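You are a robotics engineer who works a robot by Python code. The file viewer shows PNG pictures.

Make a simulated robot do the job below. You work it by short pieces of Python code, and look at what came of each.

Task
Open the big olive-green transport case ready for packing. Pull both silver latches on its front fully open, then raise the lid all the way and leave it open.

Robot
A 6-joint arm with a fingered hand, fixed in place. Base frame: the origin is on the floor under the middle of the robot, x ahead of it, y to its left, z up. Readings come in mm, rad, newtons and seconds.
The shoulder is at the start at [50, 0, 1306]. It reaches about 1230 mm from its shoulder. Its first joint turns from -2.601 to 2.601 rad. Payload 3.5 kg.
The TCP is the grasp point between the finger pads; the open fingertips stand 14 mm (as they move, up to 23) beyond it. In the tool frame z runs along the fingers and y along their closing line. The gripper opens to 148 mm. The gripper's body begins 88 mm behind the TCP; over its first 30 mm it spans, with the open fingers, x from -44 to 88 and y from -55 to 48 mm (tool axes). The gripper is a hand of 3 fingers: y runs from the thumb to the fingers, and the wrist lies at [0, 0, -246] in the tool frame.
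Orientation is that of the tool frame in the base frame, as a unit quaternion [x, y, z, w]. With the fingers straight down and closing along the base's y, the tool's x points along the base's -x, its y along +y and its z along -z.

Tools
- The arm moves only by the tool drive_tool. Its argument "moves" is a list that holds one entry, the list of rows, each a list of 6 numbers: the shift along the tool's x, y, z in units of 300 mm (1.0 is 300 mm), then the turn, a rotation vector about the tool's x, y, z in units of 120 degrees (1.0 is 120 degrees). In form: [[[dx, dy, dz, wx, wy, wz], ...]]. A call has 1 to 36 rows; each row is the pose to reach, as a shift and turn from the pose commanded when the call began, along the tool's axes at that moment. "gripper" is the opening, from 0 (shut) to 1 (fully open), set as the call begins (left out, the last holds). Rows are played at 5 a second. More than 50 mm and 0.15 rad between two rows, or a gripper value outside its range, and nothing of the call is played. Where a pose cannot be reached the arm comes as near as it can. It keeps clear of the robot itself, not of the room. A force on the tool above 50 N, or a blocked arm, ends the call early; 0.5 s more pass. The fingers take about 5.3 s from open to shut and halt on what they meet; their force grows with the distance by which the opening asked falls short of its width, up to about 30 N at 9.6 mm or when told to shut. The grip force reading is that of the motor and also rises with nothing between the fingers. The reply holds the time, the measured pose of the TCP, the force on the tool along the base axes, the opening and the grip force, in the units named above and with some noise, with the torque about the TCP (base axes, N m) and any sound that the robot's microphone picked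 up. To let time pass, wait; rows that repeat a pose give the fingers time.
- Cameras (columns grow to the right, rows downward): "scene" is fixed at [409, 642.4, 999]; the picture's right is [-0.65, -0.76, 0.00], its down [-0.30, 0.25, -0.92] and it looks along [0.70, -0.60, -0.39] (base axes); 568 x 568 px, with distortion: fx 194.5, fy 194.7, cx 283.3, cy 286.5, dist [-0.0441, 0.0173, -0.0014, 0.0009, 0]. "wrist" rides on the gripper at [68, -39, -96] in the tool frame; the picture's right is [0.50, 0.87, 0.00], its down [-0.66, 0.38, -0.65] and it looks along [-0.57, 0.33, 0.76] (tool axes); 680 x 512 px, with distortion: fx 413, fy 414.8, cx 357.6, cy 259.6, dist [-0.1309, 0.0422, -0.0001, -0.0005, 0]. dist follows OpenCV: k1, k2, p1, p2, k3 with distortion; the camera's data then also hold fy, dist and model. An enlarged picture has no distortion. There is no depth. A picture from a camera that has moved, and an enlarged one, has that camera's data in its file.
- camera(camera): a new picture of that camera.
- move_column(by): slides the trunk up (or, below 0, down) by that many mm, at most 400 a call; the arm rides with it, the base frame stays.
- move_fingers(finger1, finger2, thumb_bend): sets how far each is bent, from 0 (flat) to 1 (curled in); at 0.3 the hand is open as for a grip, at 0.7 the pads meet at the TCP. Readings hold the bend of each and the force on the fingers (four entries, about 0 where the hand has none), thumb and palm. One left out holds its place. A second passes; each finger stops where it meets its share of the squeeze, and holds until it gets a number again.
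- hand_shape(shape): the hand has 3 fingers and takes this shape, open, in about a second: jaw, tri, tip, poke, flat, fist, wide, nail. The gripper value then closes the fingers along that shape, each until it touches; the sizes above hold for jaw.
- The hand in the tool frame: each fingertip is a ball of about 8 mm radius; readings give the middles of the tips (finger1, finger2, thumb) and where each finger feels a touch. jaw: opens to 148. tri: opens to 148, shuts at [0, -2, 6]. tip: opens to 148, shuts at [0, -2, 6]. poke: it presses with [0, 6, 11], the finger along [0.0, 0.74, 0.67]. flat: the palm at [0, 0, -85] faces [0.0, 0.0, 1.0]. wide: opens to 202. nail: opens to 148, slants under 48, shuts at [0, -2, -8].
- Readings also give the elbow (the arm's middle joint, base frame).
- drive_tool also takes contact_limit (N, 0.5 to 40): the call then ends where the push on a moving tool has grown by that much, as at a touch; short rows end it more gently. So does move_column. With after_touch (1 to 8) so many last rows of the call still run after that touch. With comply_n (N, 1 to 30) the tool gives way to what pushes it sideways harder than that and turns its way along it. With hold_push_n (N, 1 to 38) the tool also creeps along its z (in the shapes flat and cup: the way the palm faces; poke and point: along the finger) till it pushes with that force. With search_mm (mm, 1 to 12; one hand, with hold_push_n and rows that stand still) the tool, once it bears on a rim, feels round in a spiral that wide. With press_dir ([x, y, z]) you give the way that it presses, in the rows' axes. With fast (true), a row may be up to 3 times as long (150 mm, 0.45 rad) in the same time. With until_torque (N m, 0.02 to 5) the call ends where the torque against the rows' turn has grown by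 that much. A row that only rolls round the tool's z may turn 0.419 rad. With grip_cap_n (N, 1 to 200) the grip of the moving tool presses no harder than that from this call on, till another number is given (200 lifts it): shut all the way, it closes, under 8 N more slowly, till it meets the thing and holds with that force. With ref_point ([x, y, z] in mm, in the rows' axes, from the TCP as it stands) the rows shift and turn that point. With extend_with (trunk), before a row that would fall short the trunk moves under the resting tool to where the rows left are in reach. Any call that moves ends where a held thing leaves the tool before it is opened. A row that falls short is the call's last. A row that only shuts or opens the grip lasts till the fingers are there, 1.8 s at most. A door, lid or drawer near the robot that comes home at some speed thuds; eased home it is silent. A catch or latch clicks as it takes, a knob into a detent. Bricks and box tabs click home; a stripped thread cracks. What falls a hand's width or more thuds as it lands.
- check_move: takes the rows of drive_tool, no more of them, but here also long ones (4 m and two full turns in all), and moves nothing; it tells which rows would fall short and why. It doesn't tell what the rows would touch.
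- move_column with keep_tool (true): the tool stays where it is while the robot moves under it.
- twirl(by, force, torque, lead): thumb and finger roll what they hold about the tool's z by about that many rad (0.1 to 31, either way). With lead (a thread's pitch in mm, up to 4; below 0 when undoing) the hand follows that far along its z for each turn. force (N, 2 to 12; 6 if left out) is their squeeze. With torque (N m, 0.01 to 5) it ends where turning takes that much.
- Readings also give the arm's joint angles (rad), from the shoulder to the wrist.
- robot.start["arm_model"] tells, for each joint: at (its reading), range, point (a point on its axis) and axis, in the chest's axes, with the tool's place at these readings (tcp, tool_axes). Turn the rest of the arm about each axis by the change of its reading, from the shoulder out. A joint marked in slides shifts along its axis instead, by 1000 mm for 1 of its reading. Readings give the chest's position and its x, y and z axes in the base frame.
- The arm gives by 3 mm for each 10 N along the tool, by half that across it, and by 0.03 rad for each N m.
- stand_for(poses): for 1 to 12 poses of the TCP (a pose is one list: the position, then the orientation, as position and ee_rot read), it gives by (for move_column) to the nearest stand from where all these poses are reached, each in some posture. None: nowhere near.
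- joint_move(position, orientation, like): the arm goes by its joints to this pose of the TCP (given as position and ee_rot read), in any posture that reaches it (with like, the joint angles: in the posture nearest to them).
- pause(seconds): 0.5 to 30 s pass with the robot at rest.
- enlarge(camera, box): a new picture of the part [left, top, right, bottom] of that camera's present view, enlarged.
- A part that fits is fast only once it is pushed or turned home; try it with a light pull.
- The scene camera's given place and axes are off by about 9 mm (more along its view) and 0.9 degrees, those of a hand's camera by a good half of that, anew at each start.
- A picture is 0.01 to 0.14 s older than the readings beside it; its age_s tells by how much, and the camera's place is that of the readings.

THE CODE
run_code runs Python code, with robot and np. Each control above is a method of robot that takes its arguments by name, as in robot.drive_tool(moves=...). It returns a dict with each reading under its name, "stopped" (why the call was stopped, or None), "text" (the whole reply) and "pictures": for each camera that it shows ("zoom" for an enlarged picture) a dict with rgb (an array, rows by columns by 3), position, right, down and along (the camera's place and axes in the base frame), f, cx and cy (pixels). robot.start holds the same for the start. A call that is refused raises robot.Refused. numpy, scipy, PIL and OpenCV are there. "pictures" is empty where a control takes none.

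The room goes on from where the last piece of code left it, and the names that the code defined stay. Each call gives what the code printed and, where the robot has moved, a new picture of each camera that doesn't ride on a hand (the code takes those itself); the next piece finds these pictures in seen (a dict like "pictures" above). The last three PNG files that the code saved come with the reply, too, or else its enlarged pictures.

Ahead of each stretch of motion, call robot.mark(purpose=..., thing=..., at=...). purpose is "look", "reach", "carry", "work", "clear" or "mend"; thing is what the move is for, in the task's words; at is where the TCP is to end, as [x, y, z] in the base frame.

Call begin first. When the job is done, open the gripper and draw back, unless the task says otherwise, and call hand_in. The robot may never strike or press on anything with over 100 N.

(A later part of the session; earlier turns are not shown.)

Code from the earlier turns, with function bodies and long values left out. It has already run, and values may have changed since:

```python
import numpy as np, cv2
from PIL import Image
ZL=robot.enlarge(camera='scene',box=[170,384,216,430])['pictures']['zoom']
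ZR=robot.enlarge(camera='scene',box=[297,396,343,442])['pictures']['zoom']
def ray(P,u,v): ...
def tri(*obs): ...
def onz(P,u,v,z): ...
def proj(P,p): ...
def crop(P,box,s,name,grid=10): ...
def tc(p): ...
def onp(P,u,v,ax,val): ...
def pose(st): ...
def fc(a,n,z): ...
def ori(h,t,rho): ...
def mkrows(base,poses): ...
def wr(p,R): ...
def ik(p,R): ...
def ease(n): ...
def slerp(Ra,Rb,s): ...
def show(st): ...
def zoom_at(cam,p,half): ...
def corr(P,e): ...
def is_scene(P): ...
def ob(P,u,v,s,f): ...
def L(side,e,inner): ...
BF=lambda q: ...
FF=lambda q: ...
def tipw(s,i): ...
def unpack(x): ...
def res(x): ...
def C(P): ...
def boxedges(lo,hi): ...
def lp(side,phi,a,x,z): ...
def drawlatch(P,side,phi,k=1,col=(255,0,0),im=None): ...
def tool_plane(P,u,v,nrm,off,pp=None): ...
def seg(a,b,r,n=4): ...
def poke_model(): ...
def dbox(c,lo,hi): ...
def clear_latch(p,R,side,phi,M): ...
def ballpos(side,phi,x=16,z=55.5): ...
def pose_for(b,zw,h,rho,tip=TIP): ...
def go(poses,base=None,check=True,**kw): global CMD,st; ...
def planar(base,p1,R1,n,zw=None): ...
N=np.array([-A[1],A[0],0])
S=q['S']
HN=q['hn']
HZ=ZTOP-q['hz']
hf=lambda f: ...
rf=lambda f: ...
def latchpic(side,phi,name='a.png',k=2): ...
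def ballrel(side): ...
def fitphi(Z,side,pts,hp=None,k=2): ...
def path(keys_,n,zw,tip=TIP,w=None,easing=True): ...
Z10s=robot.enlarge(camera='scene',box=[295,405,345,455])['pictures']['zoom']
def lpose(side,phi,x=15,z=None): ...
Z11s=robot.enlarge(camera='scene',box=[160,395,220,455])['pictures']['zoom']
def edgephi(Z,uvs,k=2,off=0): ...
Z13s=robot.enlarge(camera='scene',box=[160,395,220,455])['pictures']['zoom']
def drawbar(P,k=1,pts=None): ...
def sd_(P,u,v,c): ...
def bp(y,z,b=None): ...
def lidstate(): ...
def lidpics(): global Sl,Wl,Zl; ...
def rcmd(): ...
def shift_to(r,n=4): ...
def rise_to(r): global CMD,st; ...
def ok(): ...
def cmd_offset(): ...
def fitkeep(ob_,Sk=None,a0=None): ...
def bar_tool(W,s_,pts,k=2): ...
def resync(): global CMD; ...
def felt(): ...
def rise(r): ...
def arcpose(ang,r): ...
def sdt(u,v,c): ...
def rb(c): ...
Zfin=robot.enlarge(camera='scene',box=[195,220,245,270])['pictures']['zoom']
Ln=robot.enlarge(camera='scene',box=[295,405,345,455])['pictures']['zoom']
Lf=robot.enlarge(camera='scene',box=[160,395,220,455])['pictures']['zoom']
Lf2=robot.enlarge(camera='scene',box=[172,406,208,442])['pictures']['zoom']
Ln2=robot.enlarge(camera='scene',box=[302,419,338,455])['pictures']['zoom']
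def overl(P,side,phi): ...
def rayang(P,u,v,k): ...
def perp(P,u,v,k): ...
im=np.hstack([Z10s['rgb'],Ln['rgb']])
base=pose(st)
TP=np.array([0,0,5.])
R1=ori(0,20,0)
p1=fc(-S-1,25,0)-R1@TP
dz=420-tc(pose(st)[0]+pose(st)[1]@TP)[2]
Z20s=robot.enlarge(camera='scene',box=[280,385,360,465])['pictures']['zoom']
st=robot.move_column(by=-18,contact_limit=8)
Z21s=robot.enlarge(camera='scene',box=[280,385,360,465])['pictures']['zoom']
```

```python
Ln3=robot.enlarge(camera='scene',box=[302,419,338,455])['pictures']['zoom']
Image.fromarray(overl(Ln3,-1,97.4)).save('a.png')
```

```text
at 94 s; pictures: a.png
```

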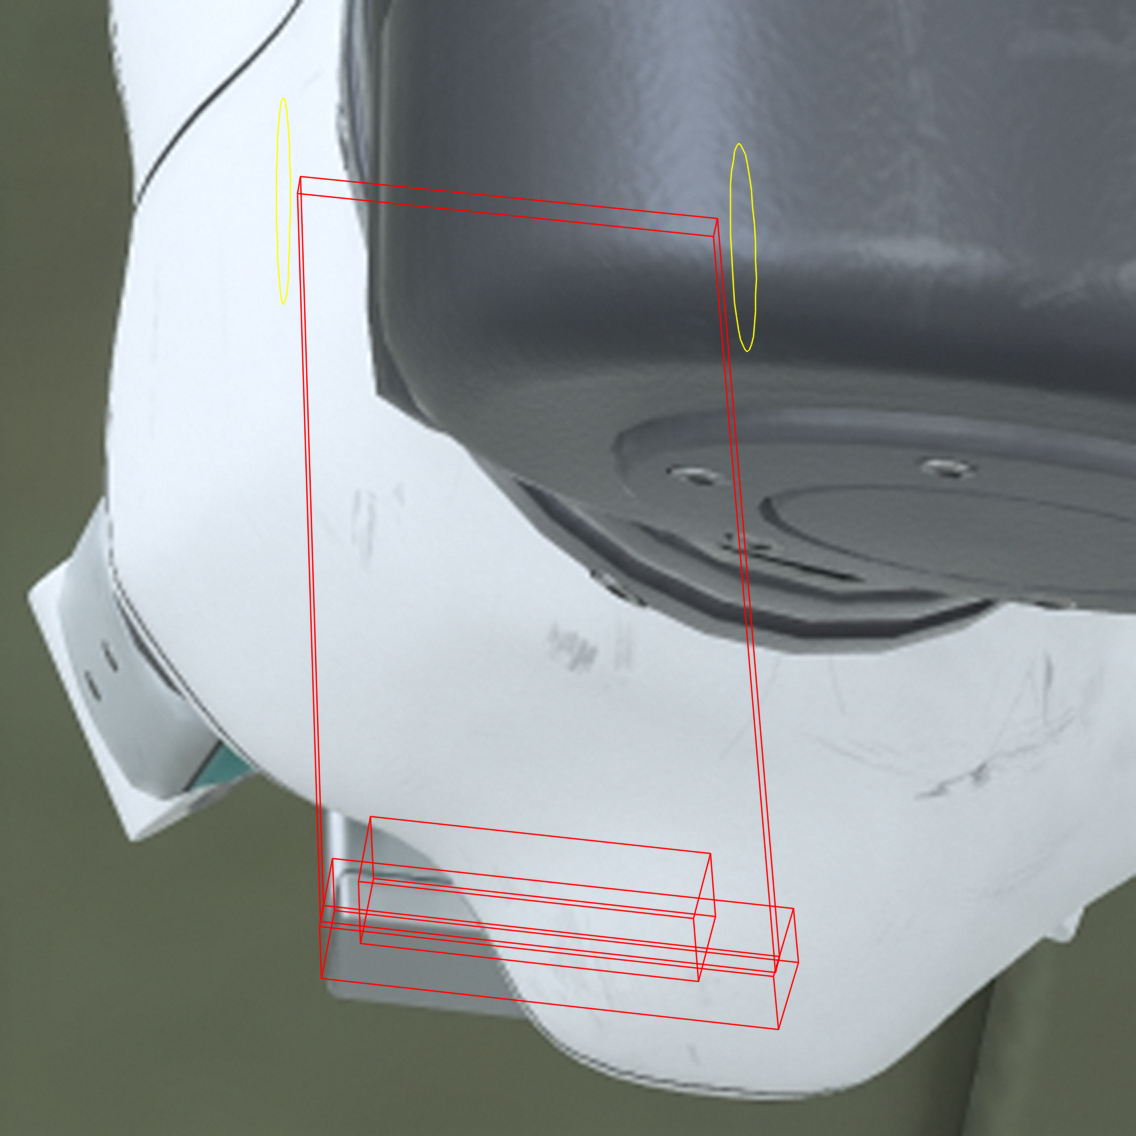

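```python
m=[perp(Ln3,u,v,2) for u,v in [(420,877),(420,927),(420,1005)]];print('near',m,'far [48.85, 51.78, 57.15]')
assert abs(m[0]-48.85)<0.9
robot.mark(purpose='clear',thing='near silver latch',at=[float(v) for v in fc(-260,150,620)])
st=robot.move_column(by=200);show(st)
base=pose(st)
go(planar(base,fc(-270,150,0),base[1],12),base,gripper=1.0);print(st['width'])
Ln4=robot.enlarge(camera='scene',box=[302,419,338,455])['pictures']['zoom']
Lf4=robot.enlarge(camera='scene',box=[172,406,208,442])['pictures']['zoom']
Zq=robot.enlarge(camera='scene',box=[195,220,245,270])['pictures']['zoom']
lidpics()
Image.fromarray(np.vstack([np.hstack([Zfin['rgb'],Zq['rgb']]),np.hstack([drawlatch(Lf4,1,98),drawlatch(Ln4,-1,98)])])).save('c.png')
```

```text
near [48.62, 52.06, 57.38] far [48.85, 51.78, 57.15]
t 97.0 stopped None 
 tcp [577.9 365.4 614.7] case [-184.397   25.38   614.7  ] wrist z 845.4 chest [-0.7, 0.6, 844.7] 
 F(a,n,z) [1.131 0.145 0.3  ] ff [0.1, 0.0, 0.0, 0.0, 0.1, 0.0] tips [[5.9, 1.7, 5.7], [-6.7, 2.4, 6.1], [-0.1, -8.2, 6.3]] 
 thumb [-184.327   15.503  611.639] q [-0.738, 0.0, 0.094, 0.098, -0.353, -1.559, -1.614]
rows 12 max step 19.6 0
t 99.8 stopped None 
 tcp [427.9 390.3 614.3] case [-273.211  148.798  614.3  ] wrist z 845.0 chest [-0.7, 0.6, 844.7] 
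 F(a,n,z) [0.21  0.637 0.1  ] ff [0.0, 0.1, 0.0, 0.1, 0.0, 0.1] tips [[71.8, 40.8, 5.9], [-71.9, 40.4, 5.7], [-0.8, -82.0, 5.7]] 
 thumb [-272.428   69.921  637.428] q [-0.956, 0.0, 0.056, 0.058, -0.347, -1.634, -1.407]
  joints allow a turn about the tool's z of [4.363, -1.571]
 err [-3.211 -1.202 -0.4  ] [0. 0. 0.]
148.1
at 100 s; pictures: scene, a.png, b.png, c.png
```

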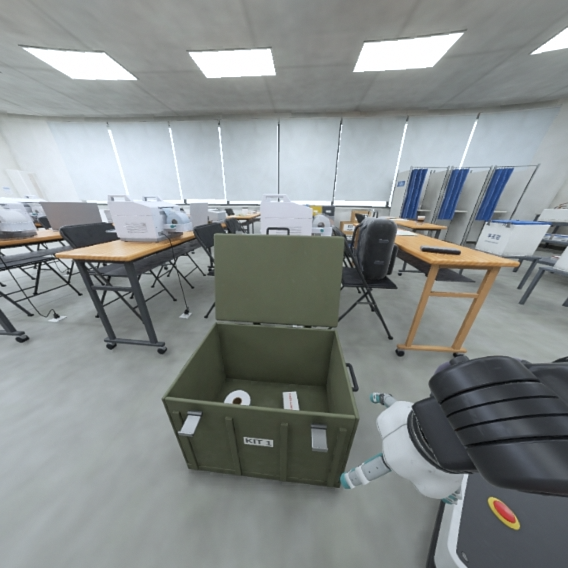

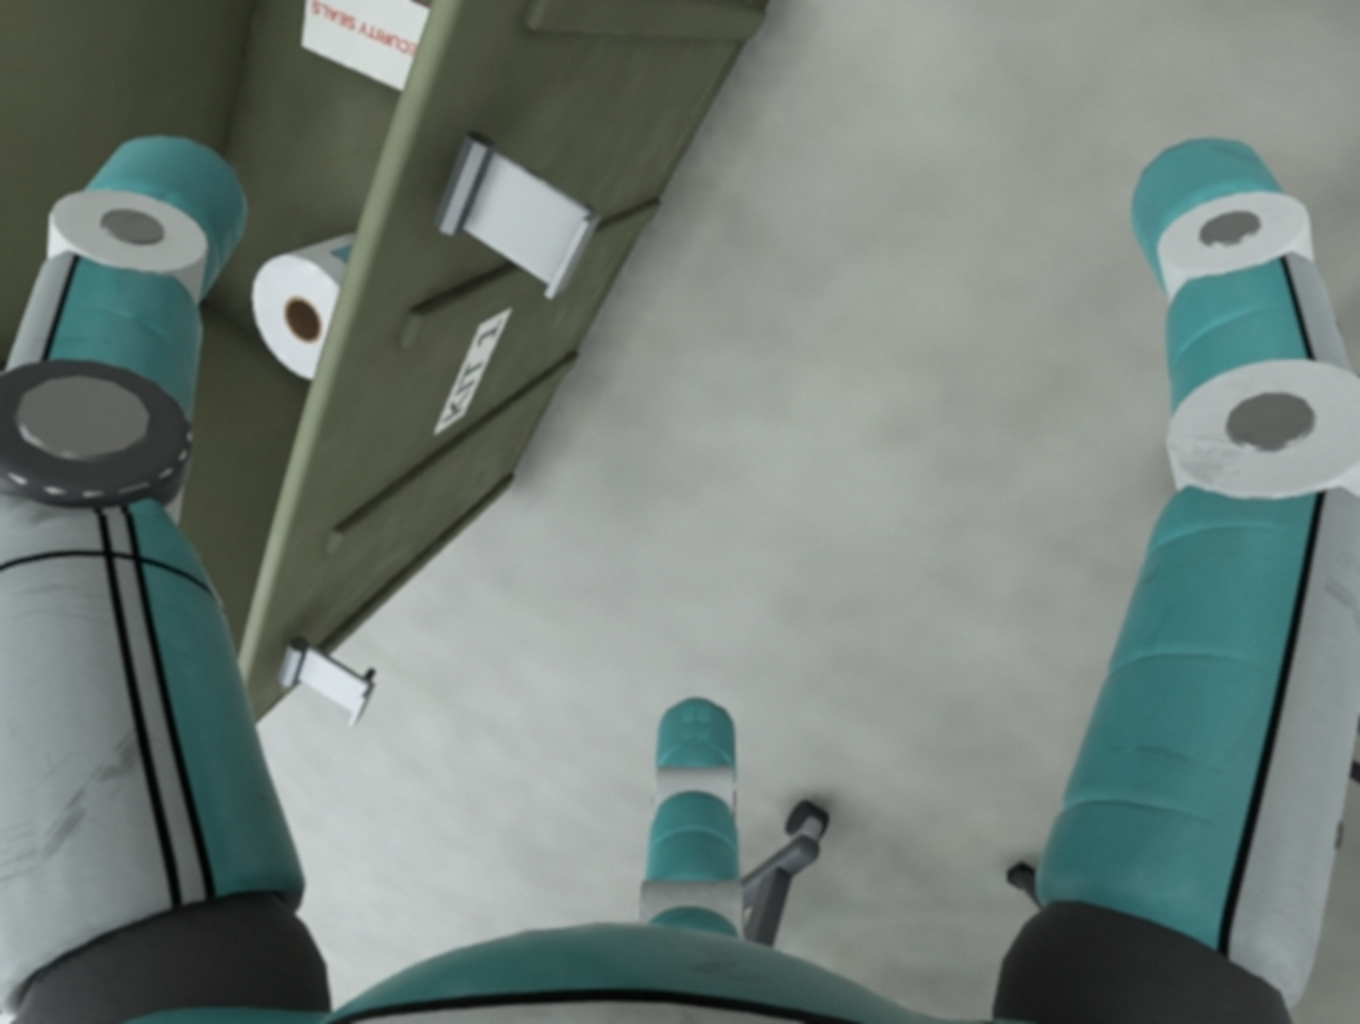

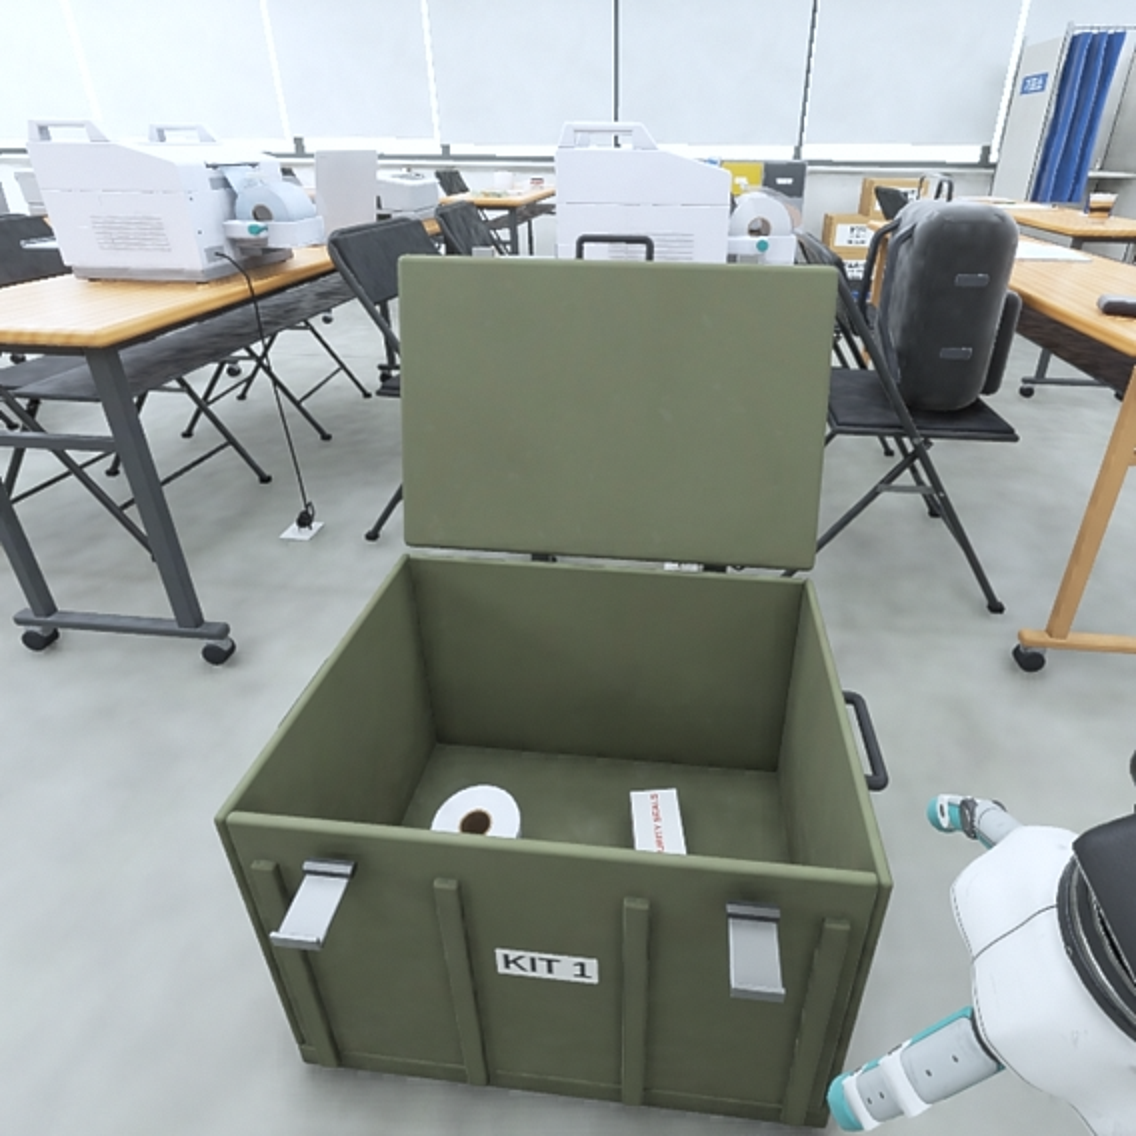

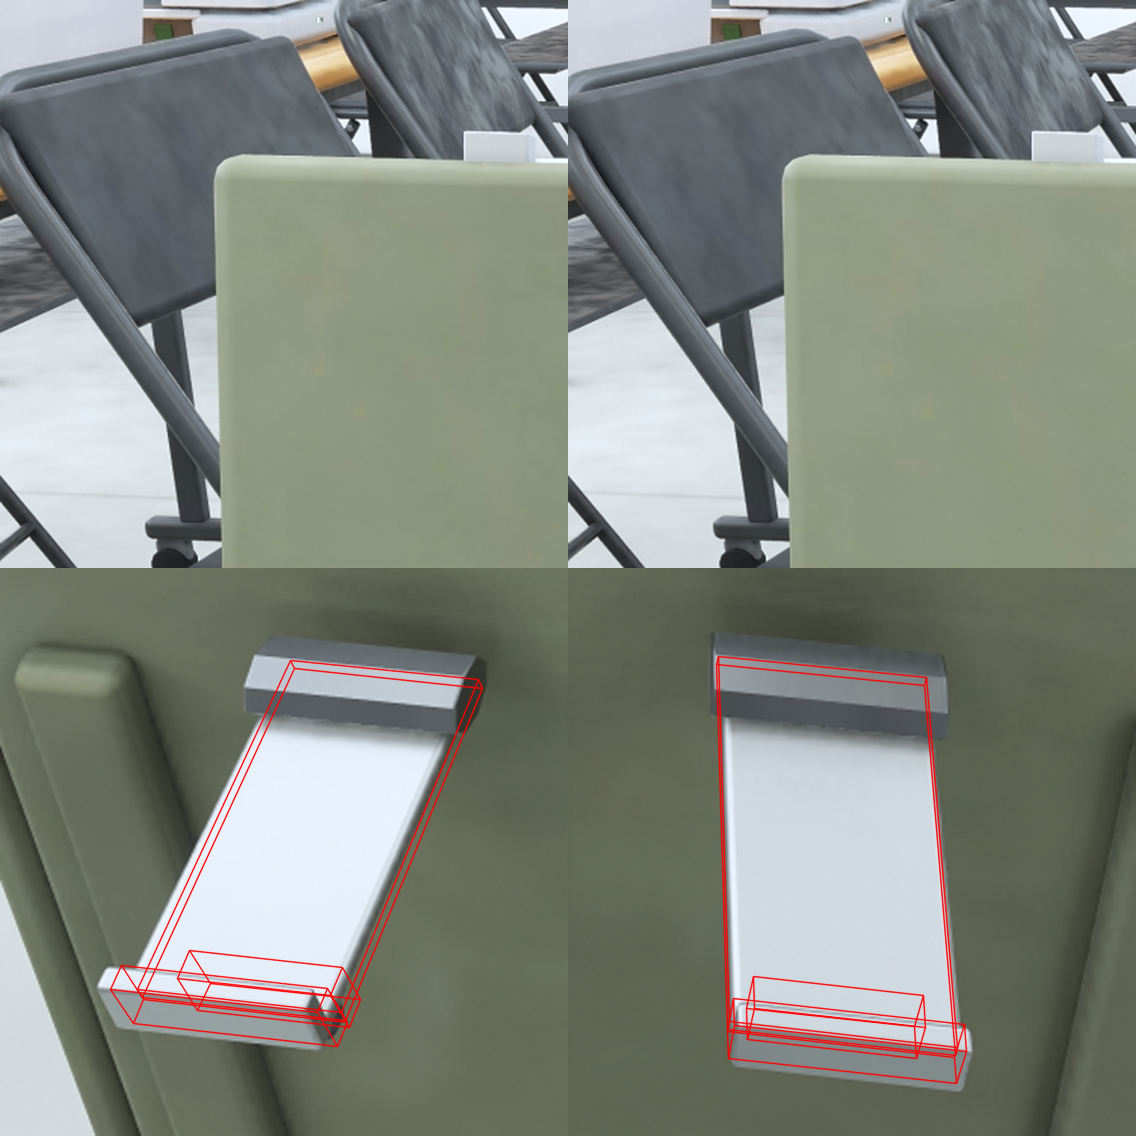

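Request:
hand_in()

```text
Handed in.
```

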